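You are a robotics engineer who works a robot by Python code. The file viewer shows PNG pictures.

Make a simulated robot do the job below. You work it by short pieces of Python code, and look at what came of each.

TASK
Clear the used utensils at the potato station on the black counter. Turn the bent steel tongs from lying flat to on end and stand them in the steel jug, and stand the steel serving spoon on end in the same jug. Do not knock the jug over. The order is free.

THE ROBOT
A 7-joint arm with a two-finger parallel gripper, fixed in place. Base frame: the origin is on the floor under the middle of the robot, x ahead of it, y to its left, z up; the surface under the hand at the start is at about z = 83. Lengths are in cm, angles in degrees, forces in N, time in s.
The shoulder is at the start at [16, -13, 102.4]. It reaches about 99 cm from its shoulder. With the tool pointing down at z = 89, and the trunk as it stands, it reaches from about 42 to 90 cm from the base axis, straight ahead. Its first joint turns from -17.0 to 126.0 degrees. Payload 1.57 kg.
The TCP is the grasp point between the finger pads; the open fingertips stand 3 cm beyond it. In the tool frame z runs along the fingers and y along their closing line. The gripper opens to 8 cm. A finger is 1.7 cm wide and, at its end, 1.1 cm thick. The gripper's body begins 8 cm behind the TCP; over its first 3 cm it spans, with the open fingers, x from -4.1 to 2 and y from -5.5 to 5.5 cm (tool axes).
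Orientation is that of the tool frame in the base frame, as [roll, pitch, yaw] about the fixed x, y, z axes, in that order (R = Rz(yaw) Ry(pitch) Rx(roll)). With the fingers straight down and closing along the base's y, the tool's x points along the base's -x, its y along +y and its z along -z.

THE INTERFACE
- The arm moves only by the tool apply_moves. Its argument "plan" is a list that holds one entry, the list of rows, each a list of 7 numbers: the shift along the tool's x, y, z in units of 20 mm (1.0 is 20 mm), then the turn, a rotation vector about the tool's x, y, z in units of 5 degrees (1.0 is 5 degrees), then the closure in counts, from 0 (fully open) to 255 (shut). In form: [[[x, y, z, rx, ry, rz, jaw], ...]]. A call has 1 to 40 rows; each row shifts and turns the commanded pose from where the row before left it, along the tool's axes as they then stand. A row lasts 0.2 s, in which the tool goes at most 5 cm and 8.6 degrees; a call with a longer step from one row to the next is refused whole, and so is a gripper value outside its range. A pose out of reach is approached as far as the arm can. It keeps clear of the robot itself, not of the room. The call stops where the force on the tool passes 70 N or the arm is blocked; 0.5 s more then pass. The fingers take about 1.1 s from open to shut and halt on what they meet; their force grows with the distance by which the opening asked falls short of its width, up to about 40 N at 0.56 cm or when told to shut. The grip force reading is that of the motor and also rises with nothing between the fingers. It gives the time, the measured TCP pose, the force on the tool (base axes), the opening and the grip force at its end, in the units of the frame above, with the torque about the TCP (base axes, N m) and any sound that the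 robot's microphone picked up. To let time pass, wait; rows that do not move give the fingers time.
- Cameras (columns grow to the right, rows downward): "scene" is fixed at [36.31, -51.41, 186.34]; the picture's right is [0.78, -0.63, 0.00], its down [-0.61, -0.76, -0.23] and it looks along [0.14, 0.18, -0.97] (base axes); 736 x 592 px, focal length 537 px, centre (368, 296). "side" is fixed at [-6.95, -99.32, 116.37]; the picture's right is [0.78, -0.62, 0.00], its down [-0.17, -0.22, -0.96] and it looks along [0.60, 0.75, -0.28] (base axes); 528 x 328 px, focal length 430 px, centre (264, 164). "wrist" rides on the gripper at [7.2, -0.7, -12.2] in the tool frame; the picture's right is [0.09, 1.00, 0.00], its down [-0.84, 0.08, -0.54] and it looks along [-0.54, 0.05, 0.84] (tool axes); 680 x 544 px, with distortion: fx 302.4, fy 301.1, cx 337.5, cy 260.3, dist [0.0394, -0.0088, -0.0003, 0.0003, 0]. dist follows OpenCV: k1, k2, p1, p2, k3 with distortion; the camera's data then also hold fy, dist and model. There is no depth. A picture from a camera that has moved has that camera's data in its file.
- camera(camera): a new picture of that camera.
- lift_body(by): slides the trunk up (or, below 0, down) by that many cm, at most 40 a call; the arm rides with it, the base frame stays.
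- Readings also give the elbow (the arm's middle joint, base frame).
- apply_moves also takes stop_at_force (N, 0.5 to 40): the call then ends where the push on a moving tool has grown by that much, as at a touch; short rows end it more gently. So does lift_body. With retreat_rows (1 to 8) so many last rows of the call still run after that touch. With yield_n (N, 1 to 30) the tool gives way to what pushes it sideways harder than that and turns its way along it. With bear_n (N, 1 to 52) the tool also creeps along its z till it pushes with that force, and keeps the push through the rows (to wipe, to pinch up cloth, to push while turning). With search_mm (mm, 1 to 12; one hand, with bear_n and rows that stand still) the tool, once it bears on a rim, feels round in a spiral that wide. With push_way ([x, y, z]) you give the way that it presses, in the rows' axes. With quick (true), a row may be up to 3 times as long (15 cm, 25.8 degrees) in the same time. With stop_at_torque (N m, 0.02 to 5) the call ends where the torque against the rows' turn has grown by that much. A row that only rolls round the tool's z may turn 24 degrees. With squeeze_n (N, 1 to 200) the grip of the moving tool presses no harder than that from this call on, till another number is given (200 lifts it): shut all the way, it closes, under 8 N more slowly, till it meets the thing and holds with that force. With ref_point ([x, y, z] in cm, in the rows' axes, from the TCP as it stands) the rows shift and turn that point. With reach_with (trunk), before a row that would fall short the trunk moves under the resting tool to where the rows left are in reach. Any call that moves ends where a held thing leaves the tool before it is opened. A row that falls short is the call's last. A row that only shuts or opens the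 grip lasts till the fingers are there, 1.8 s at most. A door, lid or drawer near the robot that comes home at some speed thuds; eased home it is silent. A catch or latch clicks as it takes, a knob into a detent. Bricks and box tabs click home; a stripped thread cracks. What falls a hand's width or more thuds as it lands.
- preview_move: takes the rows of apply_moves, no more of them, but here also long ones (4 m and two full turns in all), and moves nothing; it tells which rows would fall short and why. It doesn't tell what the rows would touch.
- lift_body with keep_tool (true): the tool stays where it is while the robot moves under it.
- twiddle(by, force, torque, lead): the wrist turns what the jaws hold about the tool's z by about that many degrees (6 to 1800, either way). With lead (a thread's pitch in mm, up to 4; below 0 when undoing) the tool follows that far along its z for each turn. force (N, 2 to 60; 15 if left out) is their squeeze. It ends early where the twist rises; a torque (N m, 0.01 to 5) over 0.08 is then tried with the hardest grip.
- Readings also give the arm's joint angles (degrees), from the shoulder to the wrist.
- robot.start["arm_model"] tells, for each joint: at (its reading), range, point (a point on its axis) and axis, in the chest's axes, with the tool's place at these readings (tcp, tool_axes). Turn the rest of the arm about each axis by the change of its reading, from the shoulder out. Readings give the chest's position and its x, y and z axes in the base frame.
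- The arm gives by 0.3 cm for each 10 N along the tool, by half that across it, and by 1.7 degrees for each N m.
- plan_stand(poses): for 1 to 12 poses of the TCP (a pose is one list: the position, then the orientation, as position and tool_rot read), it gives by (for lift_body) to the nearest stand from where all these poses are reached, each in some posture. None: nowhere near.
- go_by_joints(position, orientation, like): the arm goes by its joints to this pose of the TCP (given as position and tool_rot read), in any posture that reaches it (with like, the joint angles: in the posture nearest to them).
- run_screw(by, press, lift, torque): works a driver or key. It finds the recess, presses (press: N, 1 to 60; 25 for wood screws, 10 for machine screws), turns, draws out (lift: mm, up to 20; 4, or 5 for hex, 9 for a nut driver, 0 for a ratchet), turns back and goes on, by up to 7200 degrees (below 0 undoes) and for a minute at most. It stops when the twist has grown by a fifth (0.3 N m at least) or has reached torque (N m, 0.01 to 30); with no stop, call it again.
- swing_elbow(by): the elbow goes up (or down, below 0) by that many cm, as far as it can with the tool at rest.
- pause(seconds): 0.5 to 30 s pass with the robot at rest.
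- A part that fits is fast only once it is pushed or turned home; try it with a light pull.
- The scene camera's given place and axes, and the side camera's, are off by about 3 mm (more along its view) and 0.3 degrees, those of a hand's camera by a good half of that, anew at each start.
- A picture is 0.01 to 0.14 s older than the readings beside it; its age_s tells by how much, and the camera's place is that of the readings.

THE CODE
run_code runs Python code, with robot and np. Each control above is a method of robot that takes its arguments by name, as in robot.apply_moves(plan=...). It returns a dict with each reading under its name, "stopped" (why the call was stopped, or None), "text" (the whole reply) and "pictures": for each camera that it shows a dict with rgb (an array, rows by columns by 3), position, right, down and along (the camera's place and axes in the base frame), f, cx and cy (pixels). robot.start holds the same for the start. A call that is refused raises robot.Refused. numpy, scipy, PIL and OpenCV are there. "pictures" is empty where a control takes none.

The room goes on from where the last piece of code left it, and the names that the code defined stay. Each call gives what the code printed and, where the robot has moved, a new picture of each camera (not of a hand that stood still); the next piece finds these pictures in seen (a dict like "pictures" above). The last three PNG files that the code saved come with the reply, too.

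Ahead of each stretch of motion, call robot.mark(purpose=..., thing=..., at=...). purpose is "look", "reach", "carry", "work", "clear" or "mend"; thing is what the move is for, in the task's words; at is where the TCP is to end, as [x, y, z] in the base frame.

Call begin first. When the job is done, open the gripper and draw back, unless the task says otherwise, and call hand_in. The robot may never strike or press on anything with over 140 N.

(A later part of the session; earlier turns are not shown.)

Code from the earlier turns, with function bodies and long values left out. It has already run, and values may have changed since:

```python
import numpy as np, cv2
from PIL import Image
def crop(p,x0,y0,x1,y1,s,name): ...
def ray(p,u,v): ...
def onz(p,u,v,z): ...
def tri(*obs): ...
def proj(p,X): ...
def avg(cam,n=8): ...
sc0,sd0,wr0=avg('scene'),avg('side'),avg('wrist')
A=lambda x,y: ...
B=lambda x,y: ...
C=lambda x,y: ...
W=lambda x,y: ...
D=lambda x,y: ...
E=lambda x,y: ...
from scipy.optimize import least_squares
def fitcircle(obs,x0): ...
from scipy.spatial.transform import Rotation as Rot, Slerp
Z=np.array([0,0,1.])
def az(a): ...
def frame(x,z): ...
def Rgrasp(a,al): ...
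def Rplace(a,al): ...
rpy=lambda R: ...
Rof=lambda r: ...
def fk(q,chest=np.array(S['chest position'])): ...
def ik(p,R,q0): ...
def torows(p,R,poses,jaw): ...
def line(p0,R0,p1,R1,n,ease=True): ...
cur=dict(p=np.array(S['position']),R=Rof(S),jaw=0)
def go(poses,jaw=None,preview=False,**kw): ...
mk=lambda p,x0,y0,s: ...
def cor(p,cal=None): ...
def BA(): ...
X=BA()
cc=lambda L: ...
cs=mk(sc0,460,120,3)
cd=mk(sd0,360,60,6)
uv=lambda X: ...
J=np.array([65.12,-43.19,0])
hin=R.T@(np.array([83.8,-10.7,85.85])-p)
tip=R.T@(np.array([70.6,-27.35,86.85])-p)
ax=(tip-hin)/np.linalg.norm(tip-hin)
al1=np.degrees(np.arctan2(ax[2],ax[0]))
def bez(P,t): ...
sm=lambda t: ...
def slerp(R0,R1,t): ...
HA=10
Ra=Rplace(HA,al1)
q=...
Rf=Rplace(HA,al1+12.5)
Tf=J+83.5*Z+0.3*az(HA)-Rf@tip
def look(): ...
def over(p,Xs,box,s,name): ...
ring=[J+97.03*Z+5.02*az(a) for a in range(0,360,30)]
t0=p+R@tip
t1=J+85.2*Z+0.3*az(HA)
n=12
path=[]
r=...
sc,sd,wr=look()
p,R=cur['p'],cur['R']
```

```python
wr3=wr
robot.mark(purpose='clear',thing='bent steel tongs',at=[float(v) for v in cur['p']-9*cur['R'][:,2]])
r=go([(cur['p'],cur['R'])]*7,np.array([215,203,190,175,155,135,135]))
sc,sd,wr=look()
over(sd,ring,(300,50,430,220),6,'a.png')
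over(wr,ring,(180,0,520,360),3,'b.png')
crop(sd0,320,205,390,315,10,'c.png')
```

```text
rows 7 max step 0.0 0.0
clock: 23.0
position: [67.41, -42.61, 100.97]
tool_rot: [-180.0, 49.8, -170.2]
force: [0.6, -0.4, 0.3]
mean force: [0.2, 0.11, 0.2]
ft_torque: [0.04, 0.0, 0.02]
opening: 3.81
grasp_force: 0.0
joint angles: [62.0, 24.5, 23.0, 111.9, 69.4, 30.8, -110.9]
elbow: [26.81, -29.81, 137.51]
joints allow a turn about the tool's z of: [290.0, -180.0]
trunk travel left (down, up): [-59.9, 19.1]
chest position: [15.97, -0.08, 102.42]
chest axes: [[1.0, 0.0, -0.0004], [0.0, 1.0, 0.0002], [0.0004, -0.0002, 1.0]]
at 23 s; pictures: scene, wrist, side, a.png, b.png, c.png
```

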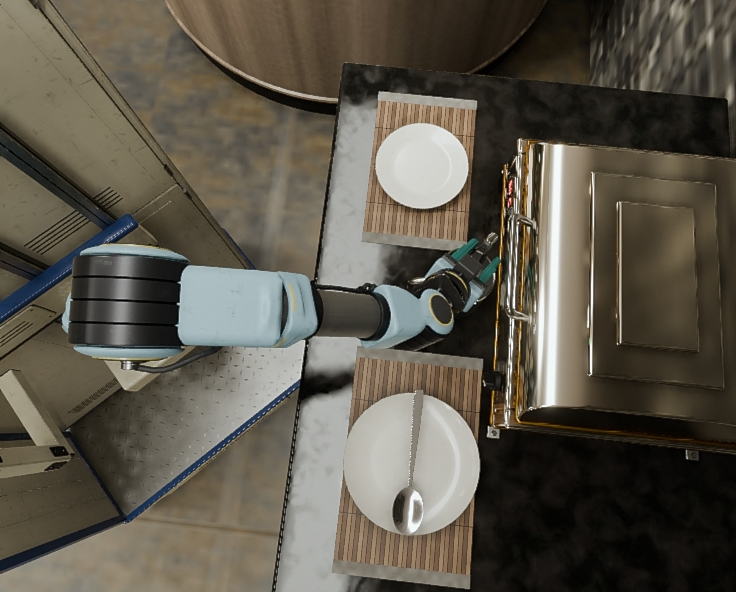

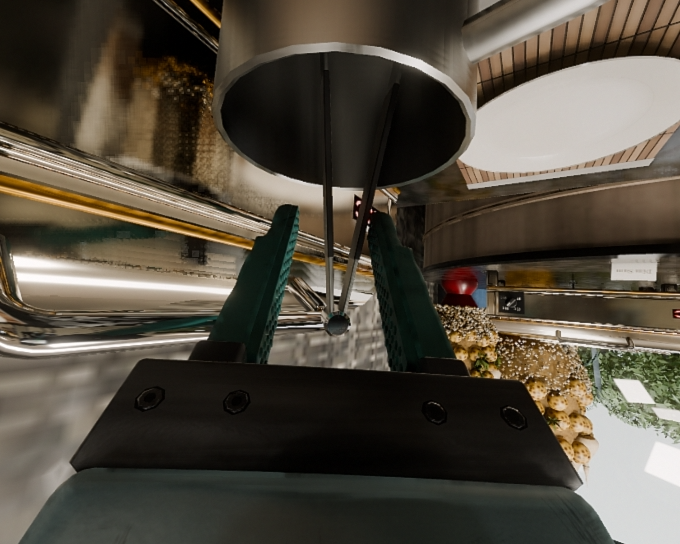

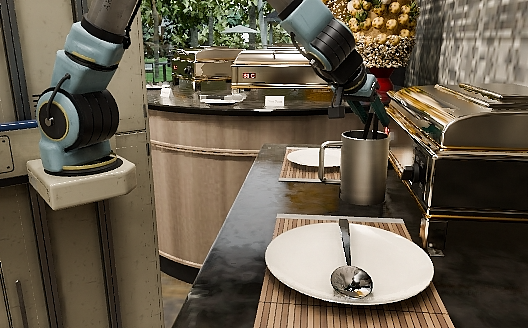

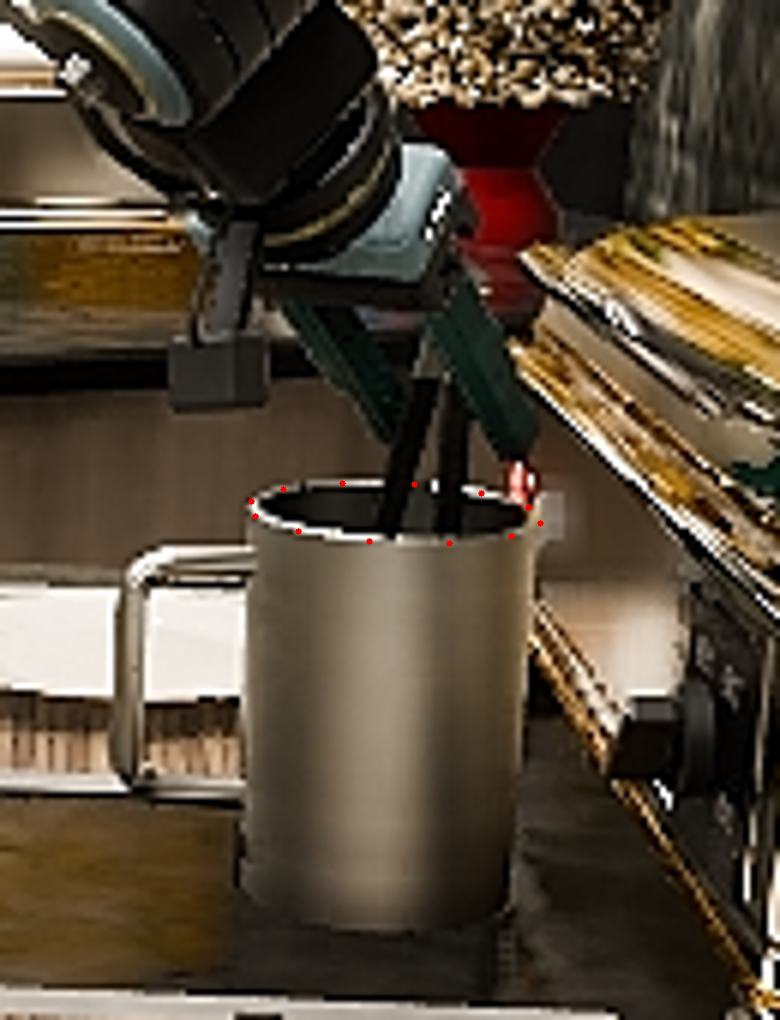

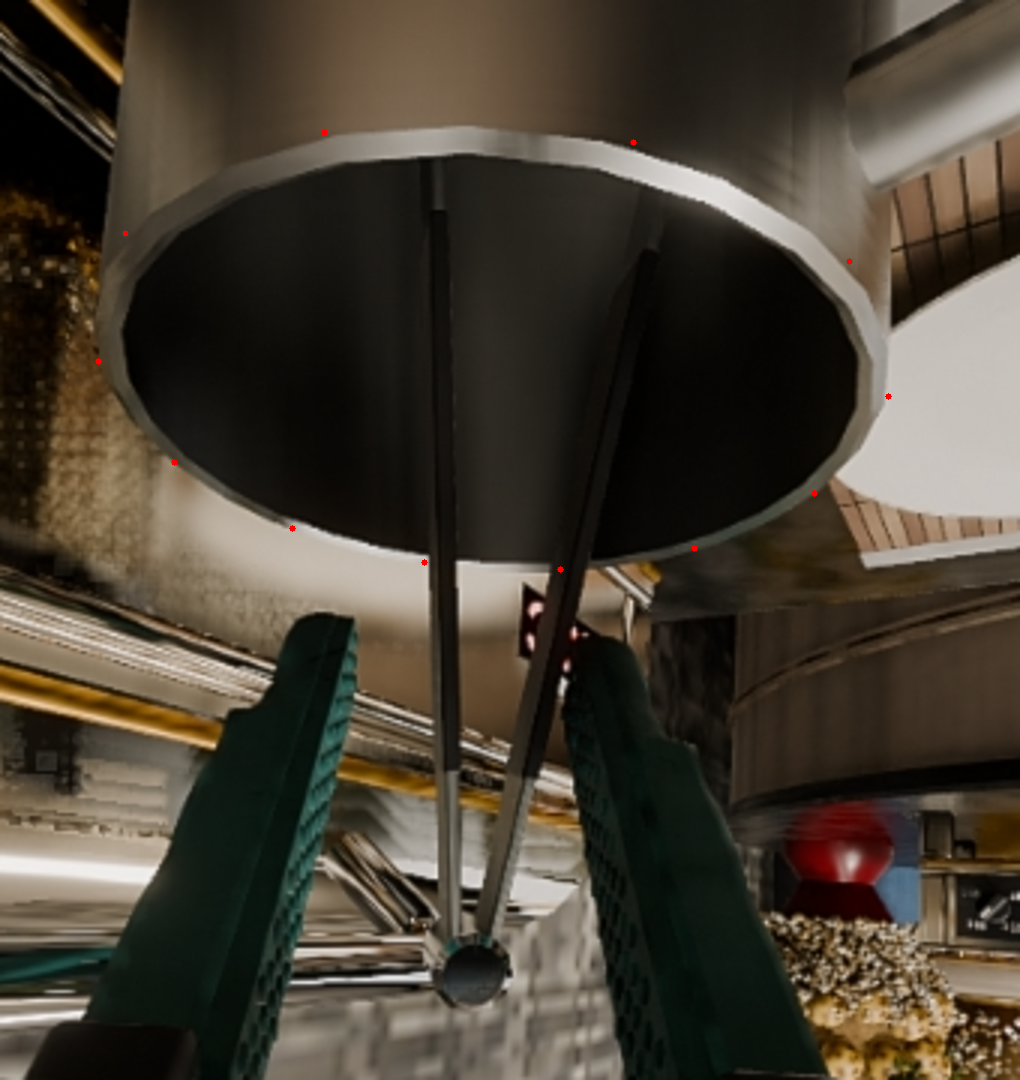

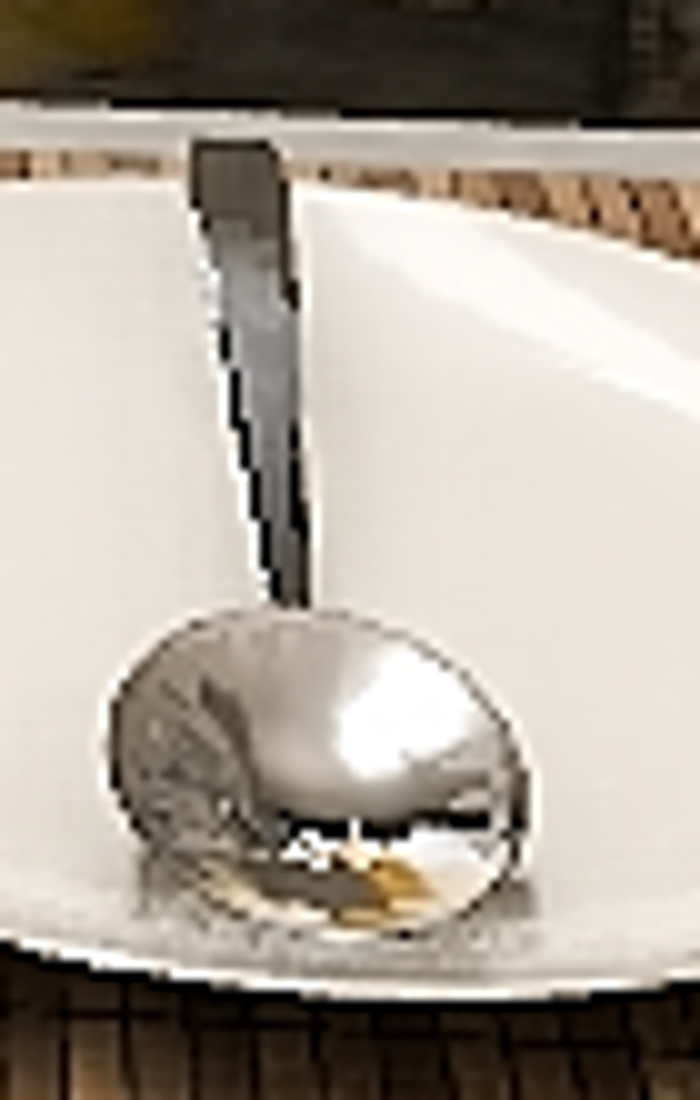

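```python
p,R=cur['p'],cur['R']
G2=np.array([47.67,-53.15,86.0])+8*az(224.5);R2=Rgrasp(224.5,30)
pre2=G2-5*R2[:,2]+3*Z
n=24;path=[]
for i in range(1,n+1):
    s=i/n
    path.append((bez([p,p-13*R[:,2],pre2+8*Z-3*R2[:,2],pre2],sm(s)),slerp(R,R2,sm((s-.2)/.8))))
q=np.array(cur['r']['joint angles'])
for pp,RR in path[1::2]:
    q,e=ik(pp,RR,q);ti=pp+RR@[0,0,3]
    print('tcp',uv(pp),'tip',uv(ti),'dJ',np.linalg.norm((ti-J)[:2]).round(1),'cam',uv(pp+RR@[7.2,-.7,-12.2]),q.round(0))
pv=go(path,preview=True)
```

```text
tcp [ 17.05  77.46 101.45] tip [18.92 78.78 99.51] dJ 4.1 cam [  5.23  69.99 103.82] [  62.   24.   23.  112.   69.   31. -110.]
tcp [ 15.59  76.6  102.61] tip [ 17.46  77.92 100.67] dJ 2.4 cam [  3.78  69.12 104.99] [  64.   21.   22.  113.   68.   34. -110.]
tcp [ 13.16  75.46 103.92] tip [ 15.01  76.76 101.95] dJ 0.5 cam [  1.34  68.06 106.51] [  66.   19.   20.  114.   64.   37. -108.]
tcp [  9.81  74.26 104.86] tip [ 11.52  75.45 102.7 ] dJ 4.1 cam [ -1.97  67.32 108.64] [  66.   16.   17.  113.   55.   42. -102.]
tcp [  5.81  73.2  105.03] tip [  7.26  74.2  102.6 ] dJ 8.6 cam [ -5.63  67.1  110.77] [ 65.  15.  12. 110.  41.  46. -97.]
tcp [  1.6   72.38 104.27] tip [  2.64  73.14 101.56] dJ 13.3 cam [ -8.96  67.44 112.36] [ 62.  16.   8. 106.  27.  49. -92.]
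tcp [ -2.31  71.82 102.64] tip [-1.8  72.33 99.72] dJ 17.8 cam [-11.29  68.25 113.01] [ 59.  17.   5. 104.  13.  51. -88.]
tcp [ -5.46  71.49 100.38] tip [-5.54 71.79 97.4 ] dJ 21.6 cam [-12.31  69.3  112.61] [ 54.  20.   1. 104.  -1.  51. -84.]
tcp [-7.61 71.32 97.89] tip [-8.25 71.46 94.96] dJ 24.3 cam [-12.08  70.35 111.31] [ 48.  22.  -3. 104. -14.  50. -79.]
tcp [-8.79 71.26 95.6 ] tip [-9.89 71.3  92.8 ] dJ 25.9 cam [-11.08  71.21 109.59] [ 43.  26.  -7. 105. -24.  49. -73.]
tcp [-9.27 71.24 93.95] tip [-10.66  71.24  91.29] dJ 26.7 cam [-10.    71.75 108.11] [ 39.  28. -10. 106. -31.  49. -69.]
tcp [-9.37 71.24 93.33] tip [-10.87  71.23  90.73] dJ 26.9 cam [ -9.52  71.94 107.5 ] [ 37.  30. -11. 107. -34.  49. -67.]
rows 24 max step 2.19 6.7
every row is in reach
at 23 s; pictures: scene, wrist, side
```

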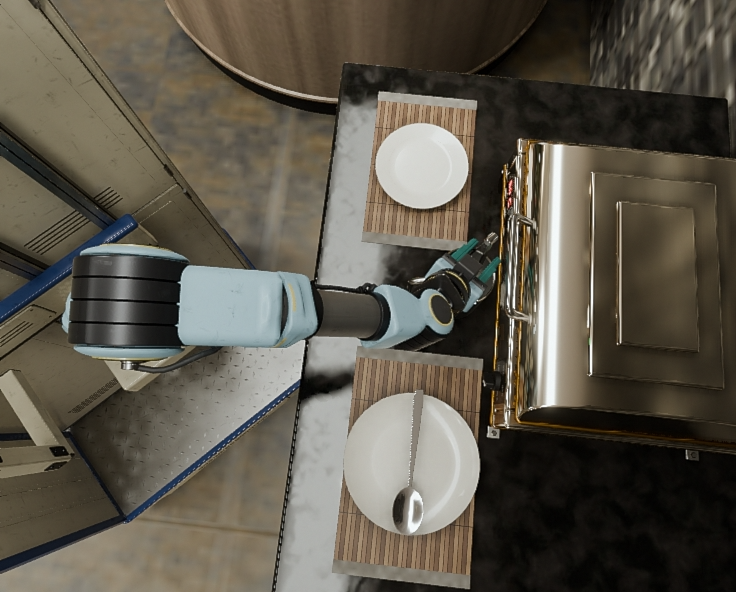

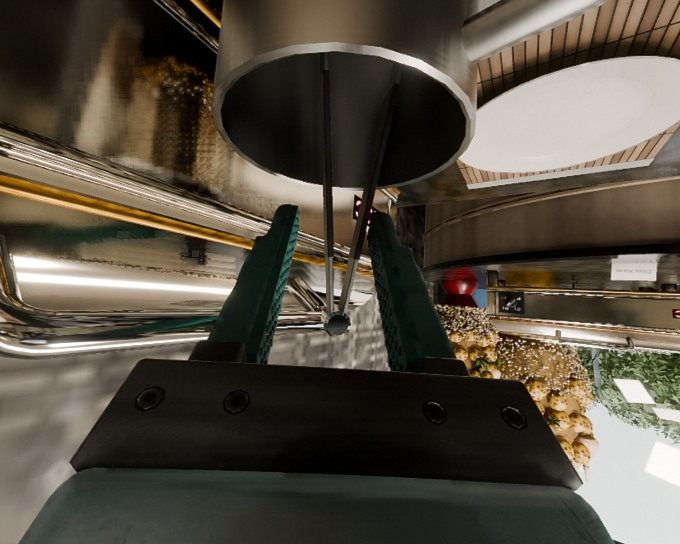

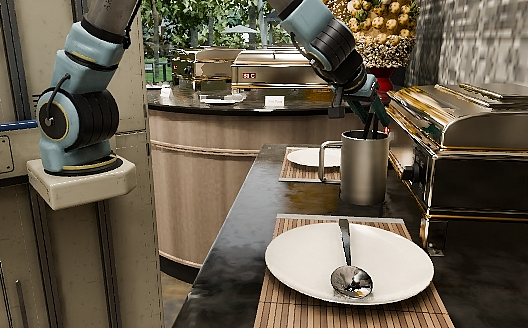

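```python
robot.mark(purpose='reach',thing='steel serving spoon',at=[float(v) for v in G2-2*R2[:,2]])
r=go(path)
sc,sd,wr=look();sc4,sd4,wr4=sc,sd,wr
over(wr,[X['send'],X['sneck'],X['stip'],G2],(200,0,480,380),3,'a.png')
over(sd,[X['send'],X['sneck'],X['stip'],G2],(290,90,430,310),5,'b.png')
```

```text
rows 24 max step 2.19 6.7
clock: 28.1
position: [43.95, -57.34, 93.37]
tool_rot: [-179.8, -29.8, -135.4]
force: [0.1, 0.1, -0.5]
ft_torque: [0.04, 0.0, -0.02]
opening: 3.81
grasp_force: 0.1
joint angles: [38.7, 29.7, -8.9, 106.1, -34.4, 49.2, -67.1]
elbow: [33.9, -27.97, 135.69]
joints allow a turn about the tool's z of: [320.0, -120.0]
trunk travel left (down, up): [-59.9, 19.1]
chest position: [15.98, -0.08, 102.41]
chest axes: [[1.0, 0.0, -0.0005], [0.0, 1.0, 0.0003], [0.0005, -0.0003, 1.0]]
at 28 s; pictures: scene, wrist, side, a.png, b.png
```

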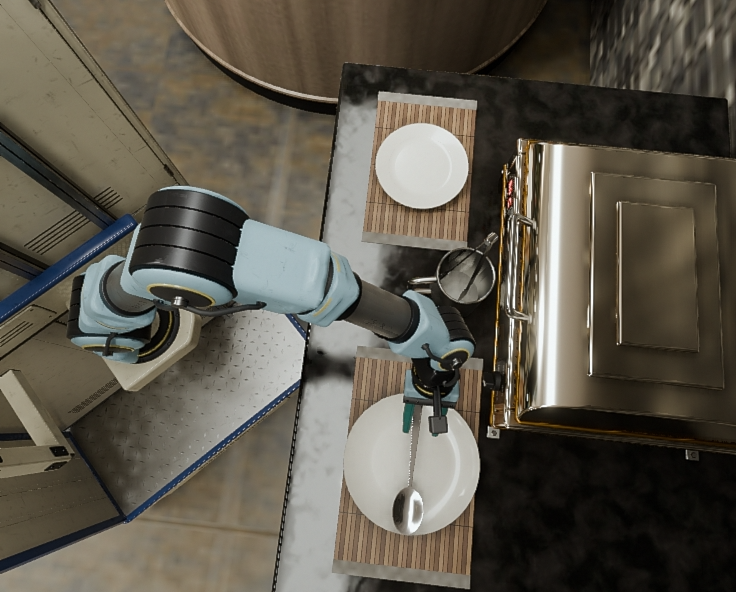

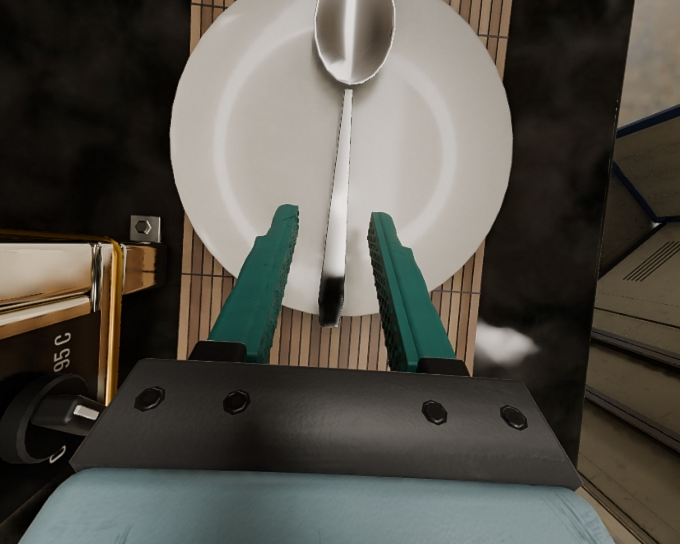

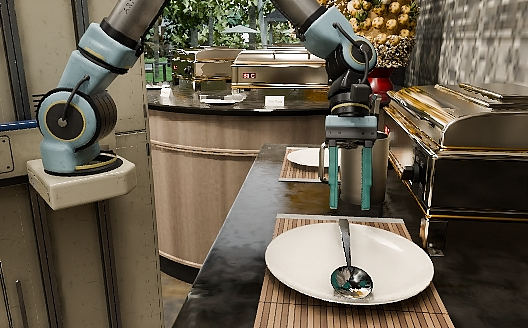

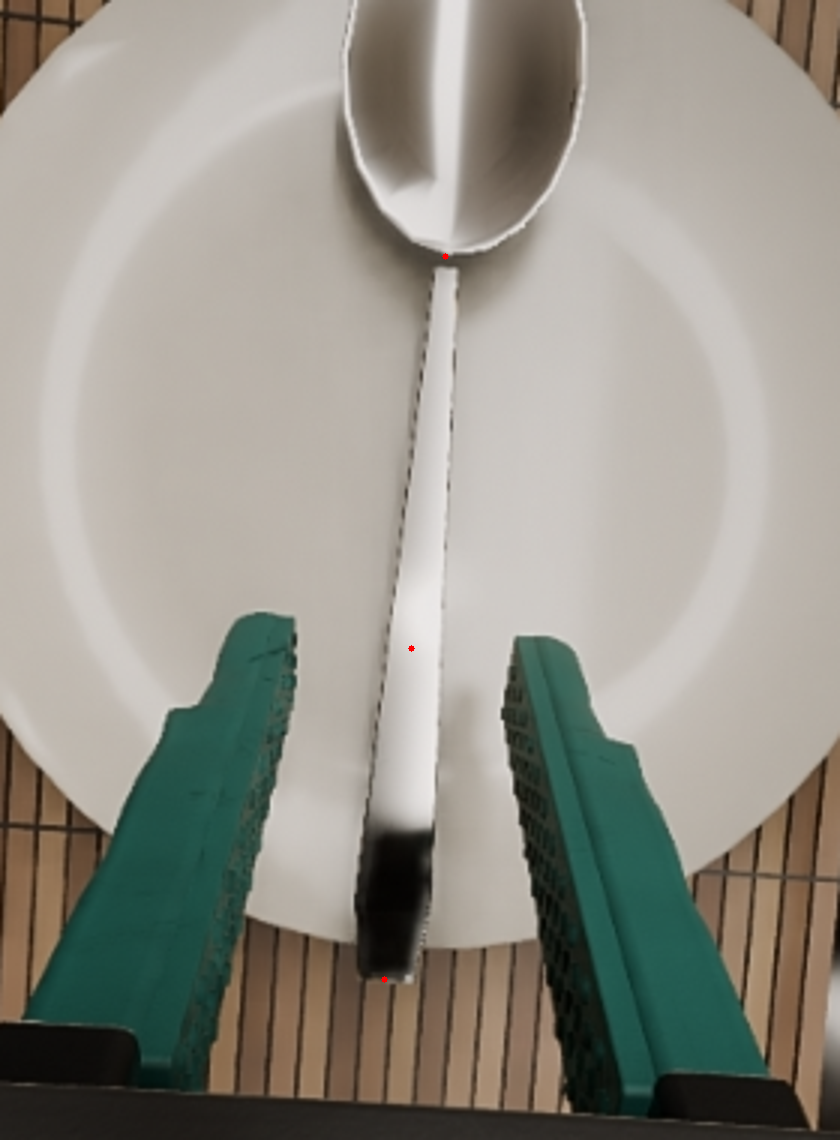

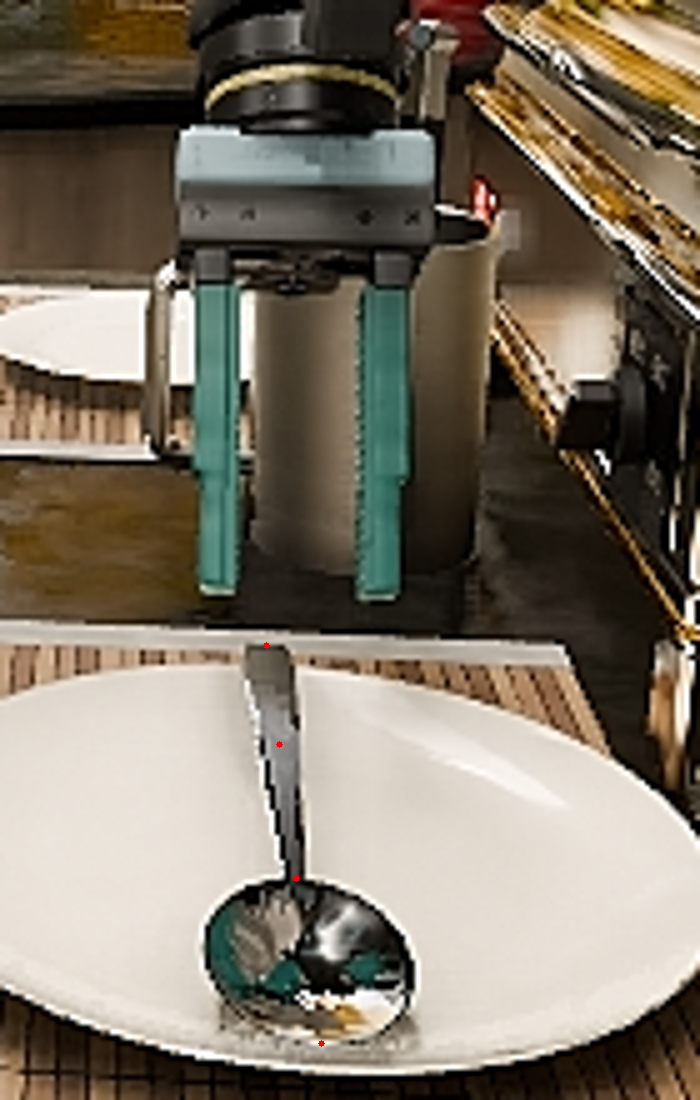

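```python
crop(sc4,420,220,520,325,10,'a.png')
crop(wr4,320,65,380,125,14,'b.png')
Q=mk(wr4,200,0,3)
print('plate2',*fitcircle(cc([B(68,620),B(752,630),B(400,262),B(430,976),B(170,362),B(650,365),B(170,875),B(660,862),C(76,730),C(920,800),C(440,563),C(600,973)])+[(wr4,169.5,140),(wr4,512.5,145),Q(450,948),Q(245,918),Q(690,872),Q(100,822),Q(0,118),Q(118,0),Q(722,0)],[39,-61,86,13]))
print('well ring',*fitcircle(cc([B(640,625),B(620,480),B(540,378),B(615,765),B(540,862),B(207,620)])+[Q(57,440),Q(748,470),Q(100,250),Q(100,640),Q(700,270),Q(700,650),Q(230,135)],[39,-61,84,8]))
e0=np.array([47.67,-53.15,0]);d=az(224.5);lat=az(134.5)
from scipy.ndimage import map_coordinates
def strip(p,z):
    s=np.arange(-1,26,.025);l=np.arange(-3.2,3.2,.025)
    Pn=(e0+z*Z)[None,None]+s[:,None,None]*d+l[None,:,None]*lat
    u=proj(p,Pn.reshape(-1,3)).reshape(len(s),len(l),2).astype(np.float32)
    im=cv2.remap(p['rgb'],u[...,0],u[...,1],cv2.INTER_LINEAR);im[::8,128]=[255,0,0];im[::40,:8]=[0,0,255];return im
Image.fromarray(np.hstack([strip(cor(sc0),86),strip(wr4,86),strip(cor(sd0),86),strip(sd4,86)])).save('c.png')
```

```text
plate2 [ 38.4  -61.99  85.44  12.16] [ 0.06  0.6   0.57  0.12  0.05  1.28  0.8  -0.35 -0.71  0.51  0.48 -0.2   0.12  0.77 -0.22  1.14 -0.92 -1.52  0.46 -0.83 -0.15]
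well ring [ 39.   -62.32  84.83   8.58] [-4.86 -1.12  2.82 -0.15  5.42 -3.87 -2.68 -0.81  1.69  1.28 -0.29  1.74 -0.32]
at 28 s; pictures: a.png, b.png, c.png
```

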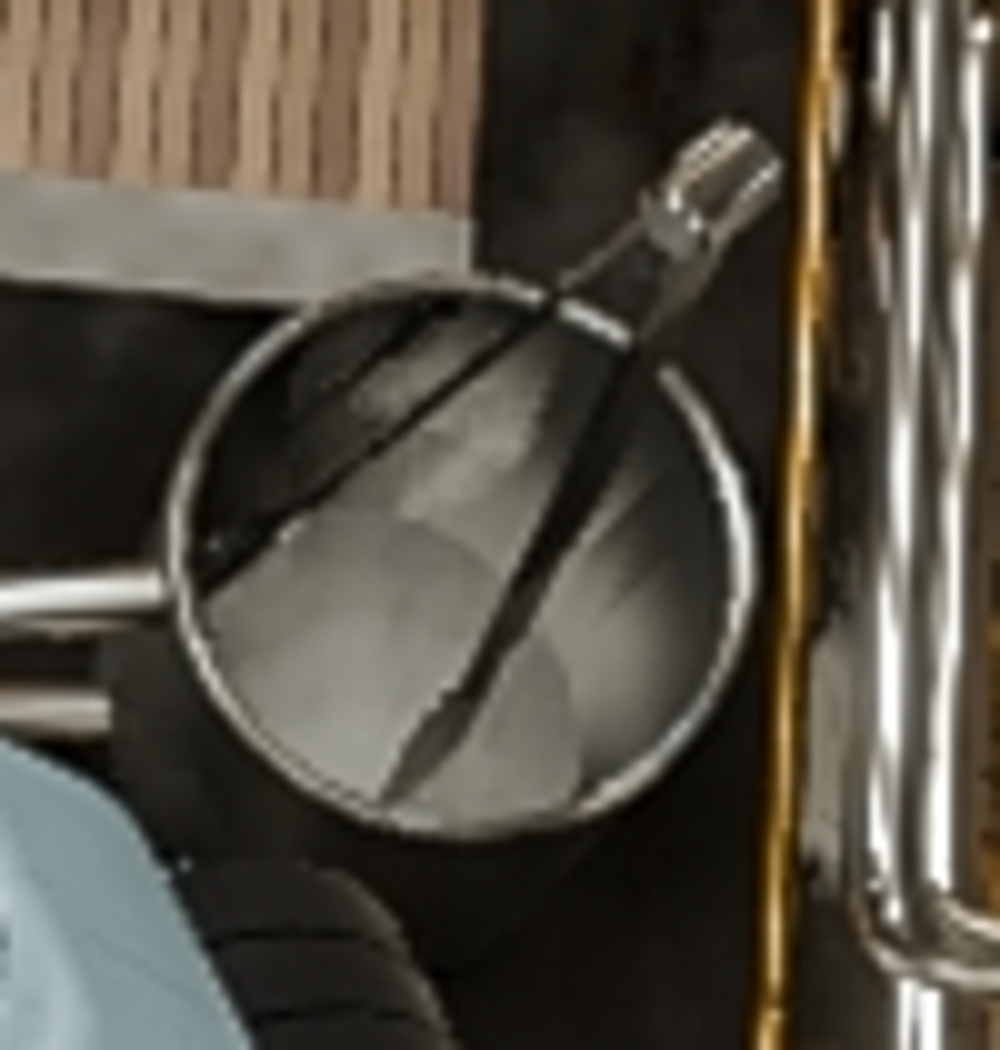

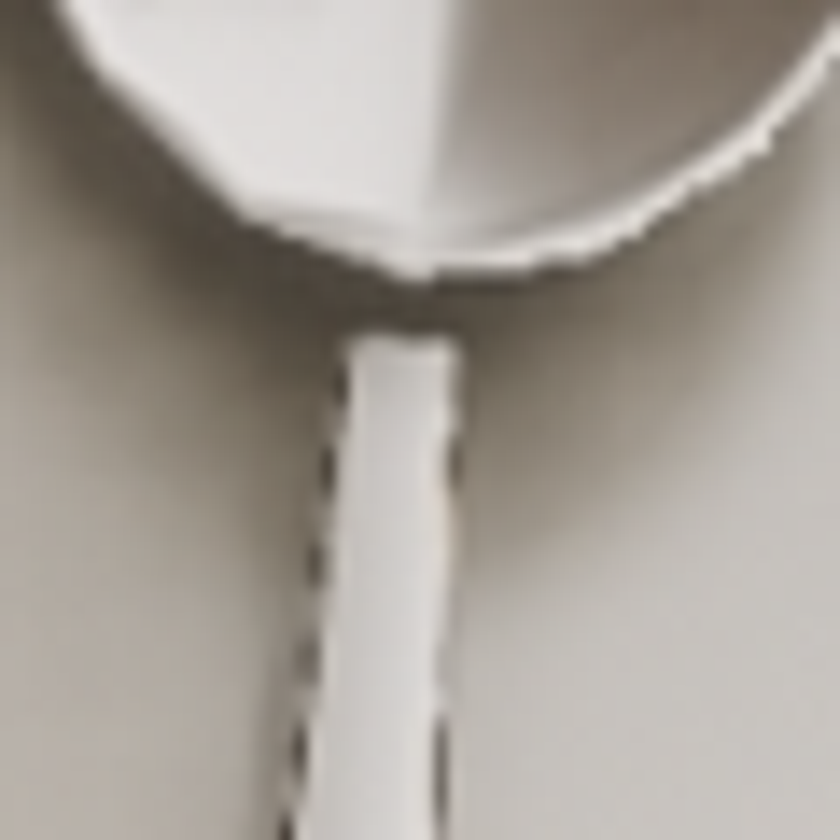

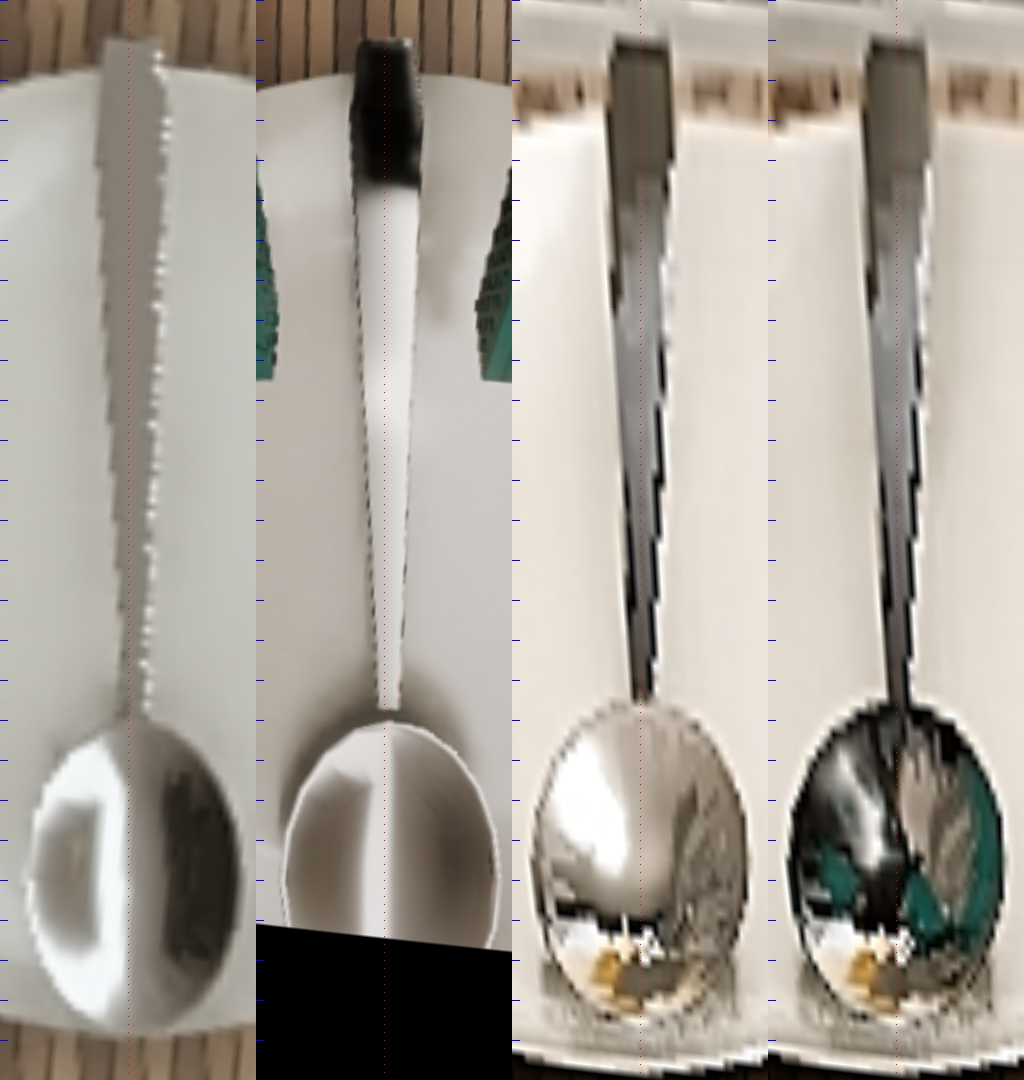

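```python
G2=e0+85.7*Z+7.8*d+0.07*lat;R2=Rgrasp(224.2,30);T2=G2-1.85*R2[:,2]
robot.mark(purpose='reach',thing='steel serving spoon',at=[float(v) for v in T2])
r=go(line(cur['p'],cur['R'],T2,R2,8),np.array([150,160,160,160,160,160,160,160]),stop_at_force=4)
print(T2)
if r['stopped'] is None:
    r=go([(cur['p'],cur['R'])]*2,255)
sc5,sd5,wr5=look()
Image.fromarray(np.hstack([strip(wr4,86),strip(wr5,86),strip(sd5,86)])).save('c.png')
K=mk(sc4,420,220,10)
floor=[J+83.3*Z+4.7*az(a) for a in range(0,360,20)]
over(sc4,floor+[J+83.3*Z,J+83.3*Z+2.65*az(100),J+83.3*Z-2.65*az(100)],(420,220,520,325),10,'a.png')
```

```text
rows 8 max step 1.19 0.11
clock: 31.1
position: [42.59, -57.87, 87.22]
tool_rot: [-179.9, -29.8, -135.7]
force: [1.0, 0.3, 1.2]
ft_torque: [0.03, 0.01, 0.0]
opening: 3.03
grasp_force: 0.0
joint angles: [38.7, 35.4, -10.6, 108.5, -36.9, 41.8, -62.4]
elbow: [35.95, -30.29, 132.97]
joints allow a turn about the tool's z of: [320.0, -130.0]
trunk travel left (down, up): [-59.9, 19.1]
chest position: [15.98, -0.07, 102.42]
chest axes: [[1.0, 0.0, -0.0005], [0.0, 1.0, 0.0002], [0.0005, -0.0002, 1.0]]
[ 42.72 -57.92  87.3 ]
rows 2 max step 0.0 0.0
clock: 32.1
position: [42.49, -57.84, 87.23]
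tool_rot: [-179.9, -30.2, -135.9]
force: [-1.1, 0.0, 3.5]
mean force: [-0.36, 0.83, 2.52]
ft_torque: [0.03, 0.0, 0.04]
opening: 1.5
grasp_force: 39.8
joint angles: [38.2, 35.5, -11.0, 108.7, -37.5, 41.8, -61.8]
elbow: [36.63, -29.73, 133.3]
joints allow a turn about the tool's z of: [320.0, -130.0]
trunk travel left (down, up): [-59.9, 19.1]
chest position: [15.97, -0.07, 102.42]
chest axes: [[1.0, 0.0, -0.0004], [0.0, 1.0, 0.0002], [0.0004, -0.0002, 1.0]]
at 32 s; pictures: scene, wrist, side, c.png, a.png
```

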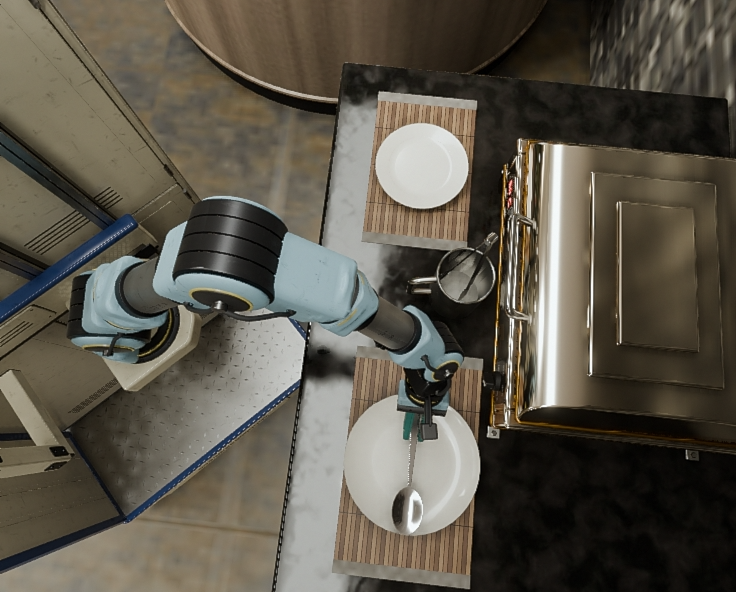

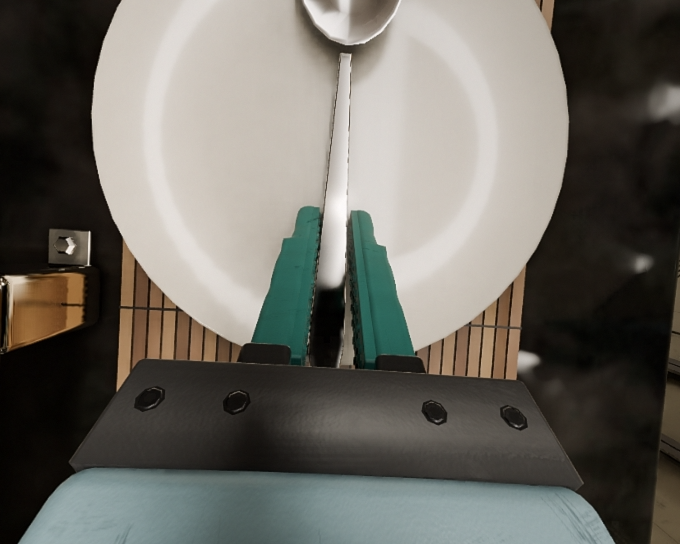

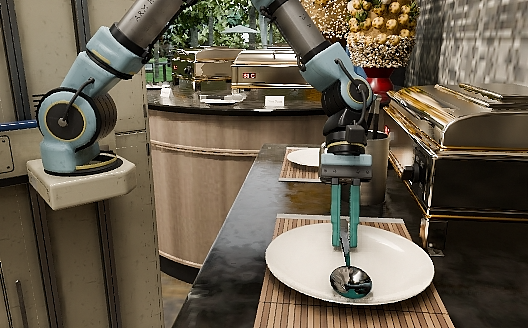

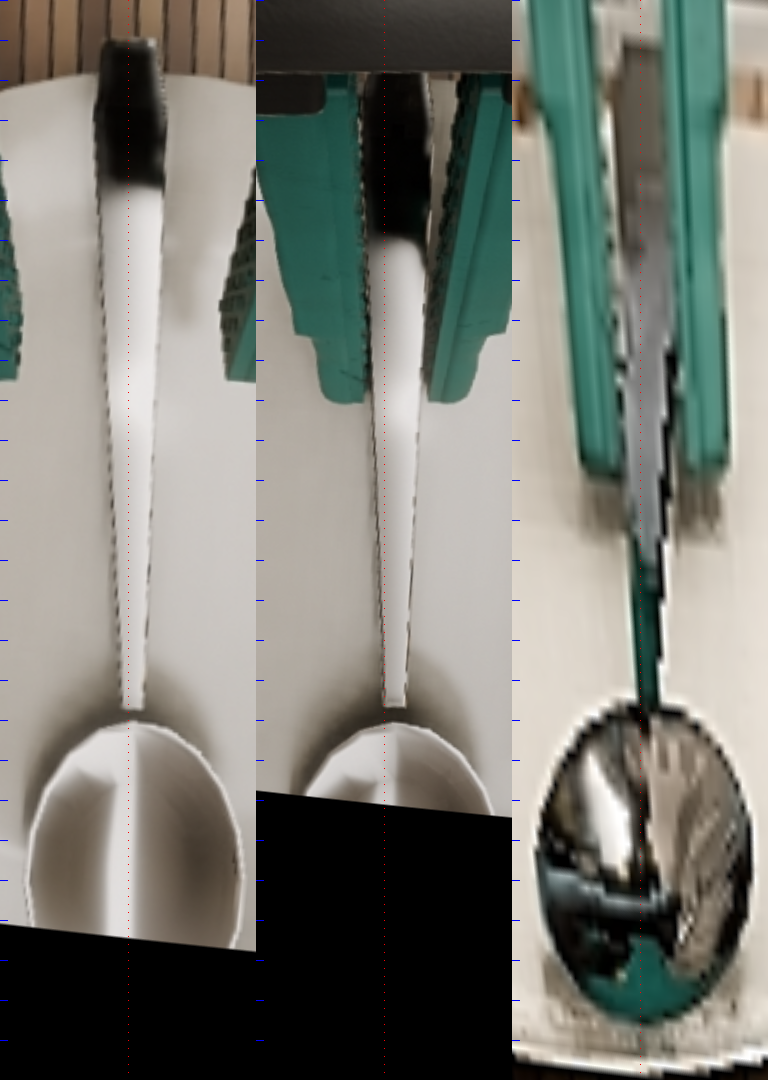

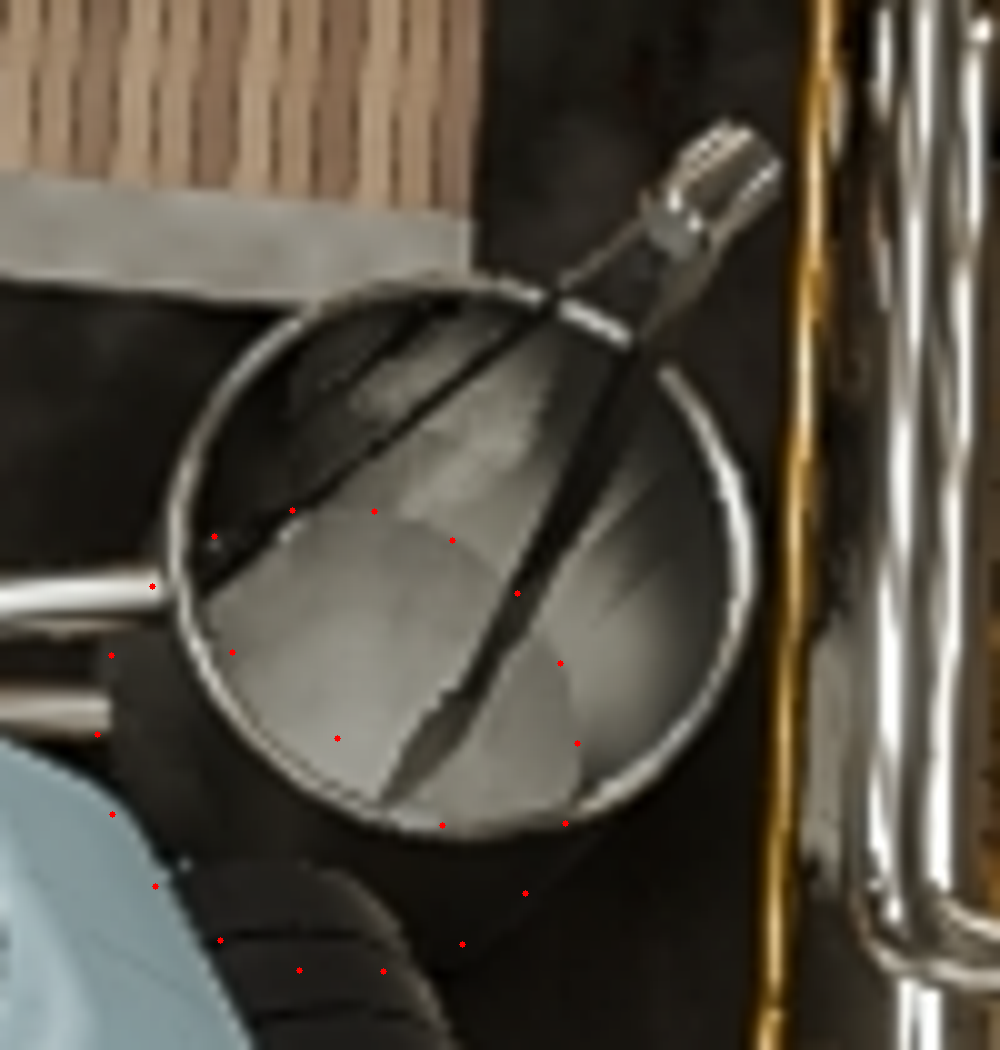

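```python
hg,e=tri(K(712,190),mk(sd4,290,90,5)(432,38));print('hinge',hg,e,hg-J)
def arm(o1,o2):
    c,d1=ray(*o1);_,d2=ray(*o2);n=np.cross(d1,d2);n/=np.linalg.norm(n)
    s=least_squares(lambda x:[(np.r_[x,83.35]-c)@n,np.linalg.norm(np.r_[x,83.35]-hg)-21.25],J[:2]-1*az(10)[:2]);return np.r_[s.x,83.35]
tr=arm(K(640,355),K(400,785));tl=arm(K(555,300),K(205,588));print('tips rel',tr-J,tl-J,np.linalg.norm(tr-tl))
bs=onz(cor(wr0),*W(490,365)[1:],87.2);print('blade start',np.linalg.norm((bs-X['hinge'])[:2]))
Lb=np.linalg.norm((bs-X['hinge'])[:2])
zb=hg[2]+(83.35-hg[2])*Lb/21.25;b=onz(*K(462,700),zb);print('right tip via blade start',hg+(b-hg)*21.25/Lb-J)
print('right tip if at rim edge',onz(*K(385,805),83.35)-J)
Q5=(wr5,345.8,53);print('neck',tri(Q5,mk(wr4,320,65,14)(403,338)))
```

```text
hinge [ 69.75 -41.86 104.45] [0.02, 0.02] [  4.63   1.33 104.45]
tips rel [ 2.91 -0.51 83.35] [ 4.6   3.98 83.35] 4.799206365596672
blade start 15.966631838152619
right tip via blade start [-0.44 -2.22 83.35]
right tip if at rim edge [-0.16 -1.61 83.35]
neck (array([ 35.33, -64.99,  85.27]), [0.08, 0.08])
at 32 s; pictures: none, as the robot has not moved
```

```python
p,R=cur['p'],cur['R']
stip=R.T@(e0+24.85*d+0.2*lat+86.15*Z-p);send=R.T@(e0+0.35*lat+85.95*Z-p);print(stip,send)
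ax=(stip-send)/np.linalg.norm(stip-send);al2=np.degrees(np.arctan2(ax[2],ax[0]));print(al2)
HB=8;h=az(HB);hl=az(HB+90)
Rb=Rplace(HB,al2);t0=p+R@stip;t1=J+100*Z-2.6*h+0.2*hl
p1=t1-Rb@stip
n=30;path=[]
for i in range(1,n+1):
    s=i/n;Ri=slerp(R,Rb,sm((s-.14)/.86))
    path.append((bez([p,p+16*Z,(p+p1)/2*[1,1,0]+(p1[2]+1.5)*Z,p1],sm(s)),Ri))
Rg=Rplace(HB,al2-11);t2=J+85*Z-2.25*h+0.2*hl
def lower(p,R,n=12):
    t=p+R@stip;o=[]
    for i in range(1,n+1):
        s=sm(i/n);Ri=slerp(R,Rg,s**1.5);o.append((t+(t2-t)*s-Ri@stip,Ri))
    return o
q=np.array(cur['r']['joint angles'])
for pp,RR in (path+lower(*path[-1],10))[1::2]:
    q,e=ik(pp,RR,q);ti=pp+RR@stip
    print('tcp',uv(pp),'tip',uv(ti),'dJ',np.linalg.norm((ti-J)[:2]).round(1),'cam',uv(pp+RR@[7.2,-.7,-12.2]),q.round(0))
pv=go(path+lower(*path[-1],9)+[(t2-2*Z-Rg@stip,Rg)],preview=True)
```

```text
[14.9  -0.19  9.92] [-6.68  0.11 -2.41]
29.73993897992836
tcp [-10.85  70.94  87.84] tip [-28.72  70.87  86.76] dJ 44.6 cam [-10.94  71.62 102.01] [ 39.  35. -11. 109. -37.  42. -63.]
tcp [-10.77  70.95  89.56] tip [-28.64  70.88  88.48] dJ 44.5 cam [-10.87  71.63 103.73] [ 39.  33. -10. 108. -36.  44. -64.]
tcp [-10.49  70.99  92.21] tip [-28.33  70.81  90.75] dJ 44.2 cam [-10.88  71.56 106.37] [ 40.  30.  -9. 107. -34.  47. -67.]
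tcp [-9.83 71.08 95.57] tip [-27.52  70.55  92.9 ] dJ 43.5 cam [-11.2   71.3  109.68] [ 42.  26.  -7. 106. -29.  50. -71.]
tcp [-8.69 71.22 99.39] tip [-25.97  70.22  94.83] dJ 42.0 cam [-11.54  70.87 113.28] [ 45.  22.  -5. 103. -22.  53. -76.]
tcp [ -6.99  71.44 103.4 ] tip [-23.43  69.96  96.48] dJ 39.5 cam [-11.67  70.28 116.74] [ 48.  19.  -2. 100. -12.  57. -81.]
tcp [ -4.77  71.73 107.29] tip [-19.83  69.88  97.79] dJ 36.0 cam [-11.4   69.58 119.65] [ 51.  16.  -1.  97.  -2.  60. -84.]
tcp [ -2.13  72.07 110.79] tip [-15.23  70.07  98.76] dJ 31.4 cam [-10.61  68.82 121.69] [ 54.  13.   1.  95.   9.  63. -86.]
tcp [  0.77  72.44 113.66] tip [-9.9  70.56 99.42] dJ 26.1 cam [ -9.24  68.06 122.7 ] [ 56.  11.   2.  95.  20.  63. -86.]
tcp [  3.74  72.82 115.78] tip [-4.24 71.31 99.83] dJ 20.4 cam [ -7.38  67.38 122.71] [ 57.  10.   3.  97.  31.  62. -87.]
tcp [  6.56  73.18 117.12] tip [  1.29  72.23 100.04] dJ 14.9 cam [ -5.19  66.83 121.89] [ 58.   8.   4. 100.  42.  59. -89.]
tcp [  9.03  73.5  117.77] tip [  6.21  73.19 100.1 ] dJ 9.9 cam [ -2.94  66.43 120.58] [ 59.   7.   5. 104.  52.  56. -93.]
tcp [ 10.97  73.75 117.95] tip [ 10.1   74.04 100.08] dJ 6.0 cam [ -0.96  66.18 119.17] [ 59.   7.   6. 107.  62.  53. -97.]
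tcp [ 12.24  73.91 117.91] tip [ 12.65  74.64 100.03] dJ 3.5 cam [  0.44  66.05 118.08] [  59.    7.    7.  110.   69.   52. -101.]
tcp [ 12.69  73.97 117.86] tip [ 13.55  74.86 100.  ] dJ 2.6 cam [  0.96  66.01 117.66] [  59.    7.    7.  111.   71.   51. -103.]
tcp [ 12.63  73.92 116.29] tip [13.58 74.88 98.44] dJ 2.6 cam [  0.89  65.96 116.  ] [  59.    7.    7.  113.   74.   51. -106.]
tcp [ 12.22  73.62 112.51] tip [13.65 74.94 94.72] dJ 2.5 cam [  0.5   65.66 111.75] [  60.   10.    8.  118.   81.   50. -117.]
tcp [ 11.45  73.04 107.93] tip [13.73 75.   90.28] dJ 2.4 cam [ -0.21  65.13 106.31] [  62.   14.    7.  123.   91.   53. -132.]
tcp [ 10.64  72.43 103.98] tip [13.8  75.05 86.56] dJ 2.3 cam [ -0.92  64.59 101.49] [  63.   19.    7.  127.   98.   57. -144.]
tcp [ 10.27  72.15 102.3 ] tip [13.83 75.07 85.  ] dJ 2.3 cam [-1.23 64.36 99.4 ] [  64.   22.    7.  128.  101.   59. -149.]
rows 40 max step 2.63 5.57
every row is in reach
at 32 s; pictures: scene, wrist, side
```

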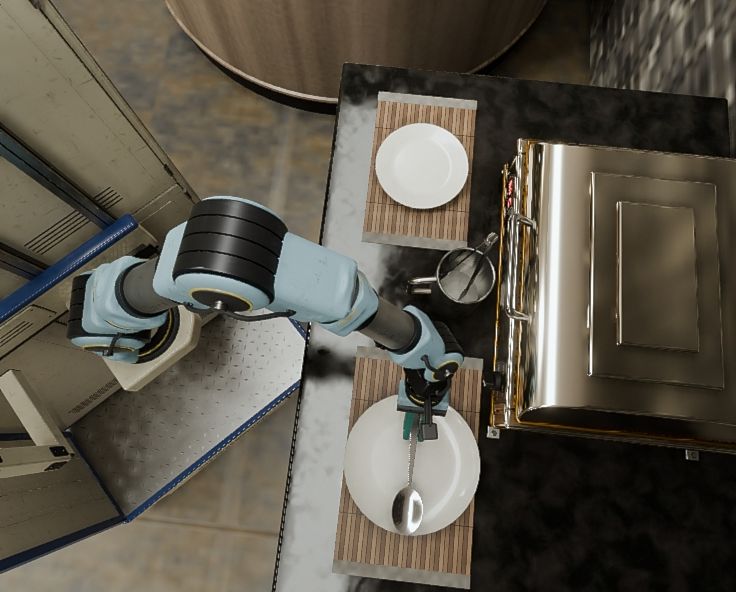

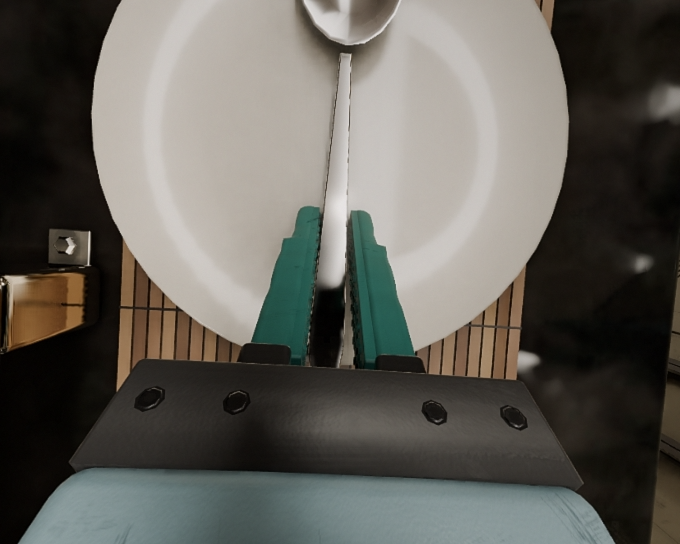

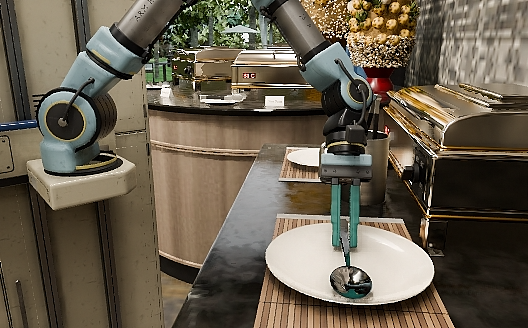

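```python
robot.mark(purpose='carry',thing='steel serving spoon',at=[float(v) for v in t2-1.5*Z-Rg@stip])
r=go(path)
sc,sd,wr=look();p,R=cur['p'],cur['R']
bowl=[p+R@(stip-ax*4+ax*4*np.cos(t)+np.array([0,2.68,0])*np.sin(t)) for t in np.linspace(0,2*np.pi,9)[:-1]]
over(sd,ring+bowl+[p+R@send],(300,0,430,170),6,'a.png')
over(sc,ring+bowl+[p+R@send],(400,190,560,330),6,'b.png')
print(p+R@stip-J)
```

```text
rows 30 max step 2.25 5.57
clock: 38.5
position: [61.46, -43.3, 117.98]
tool_rot: [179.8, 60.3, -172.3]
force: [-0.2, 0.1, -0.4]
ft_torque: [-0.02, -0.01, -0.02]
opening: 1.5
grasp_force: 39.8
joint angles: [60.6, 6.7, 9.5, 110.6, 71.3, 50.9, -102.2]
elbow: [20.7, -20.18, 141.92]
joints allow a turn about the tool's z of: [270.0, -70.0]
trunk travel left (down, up): [-59.9, 19.1]
chest position: [15.97, -0.07, 102.42]
chest axes: [[1.0, 0.0, -0.0004], [0.0, 1.0, 0.0001], [0.0004, -0.0001, 1.0]]
[ -2.41  -0.1  100.12]
at 39 s; pictures: scene, wrist, side, a.png, b.png
```

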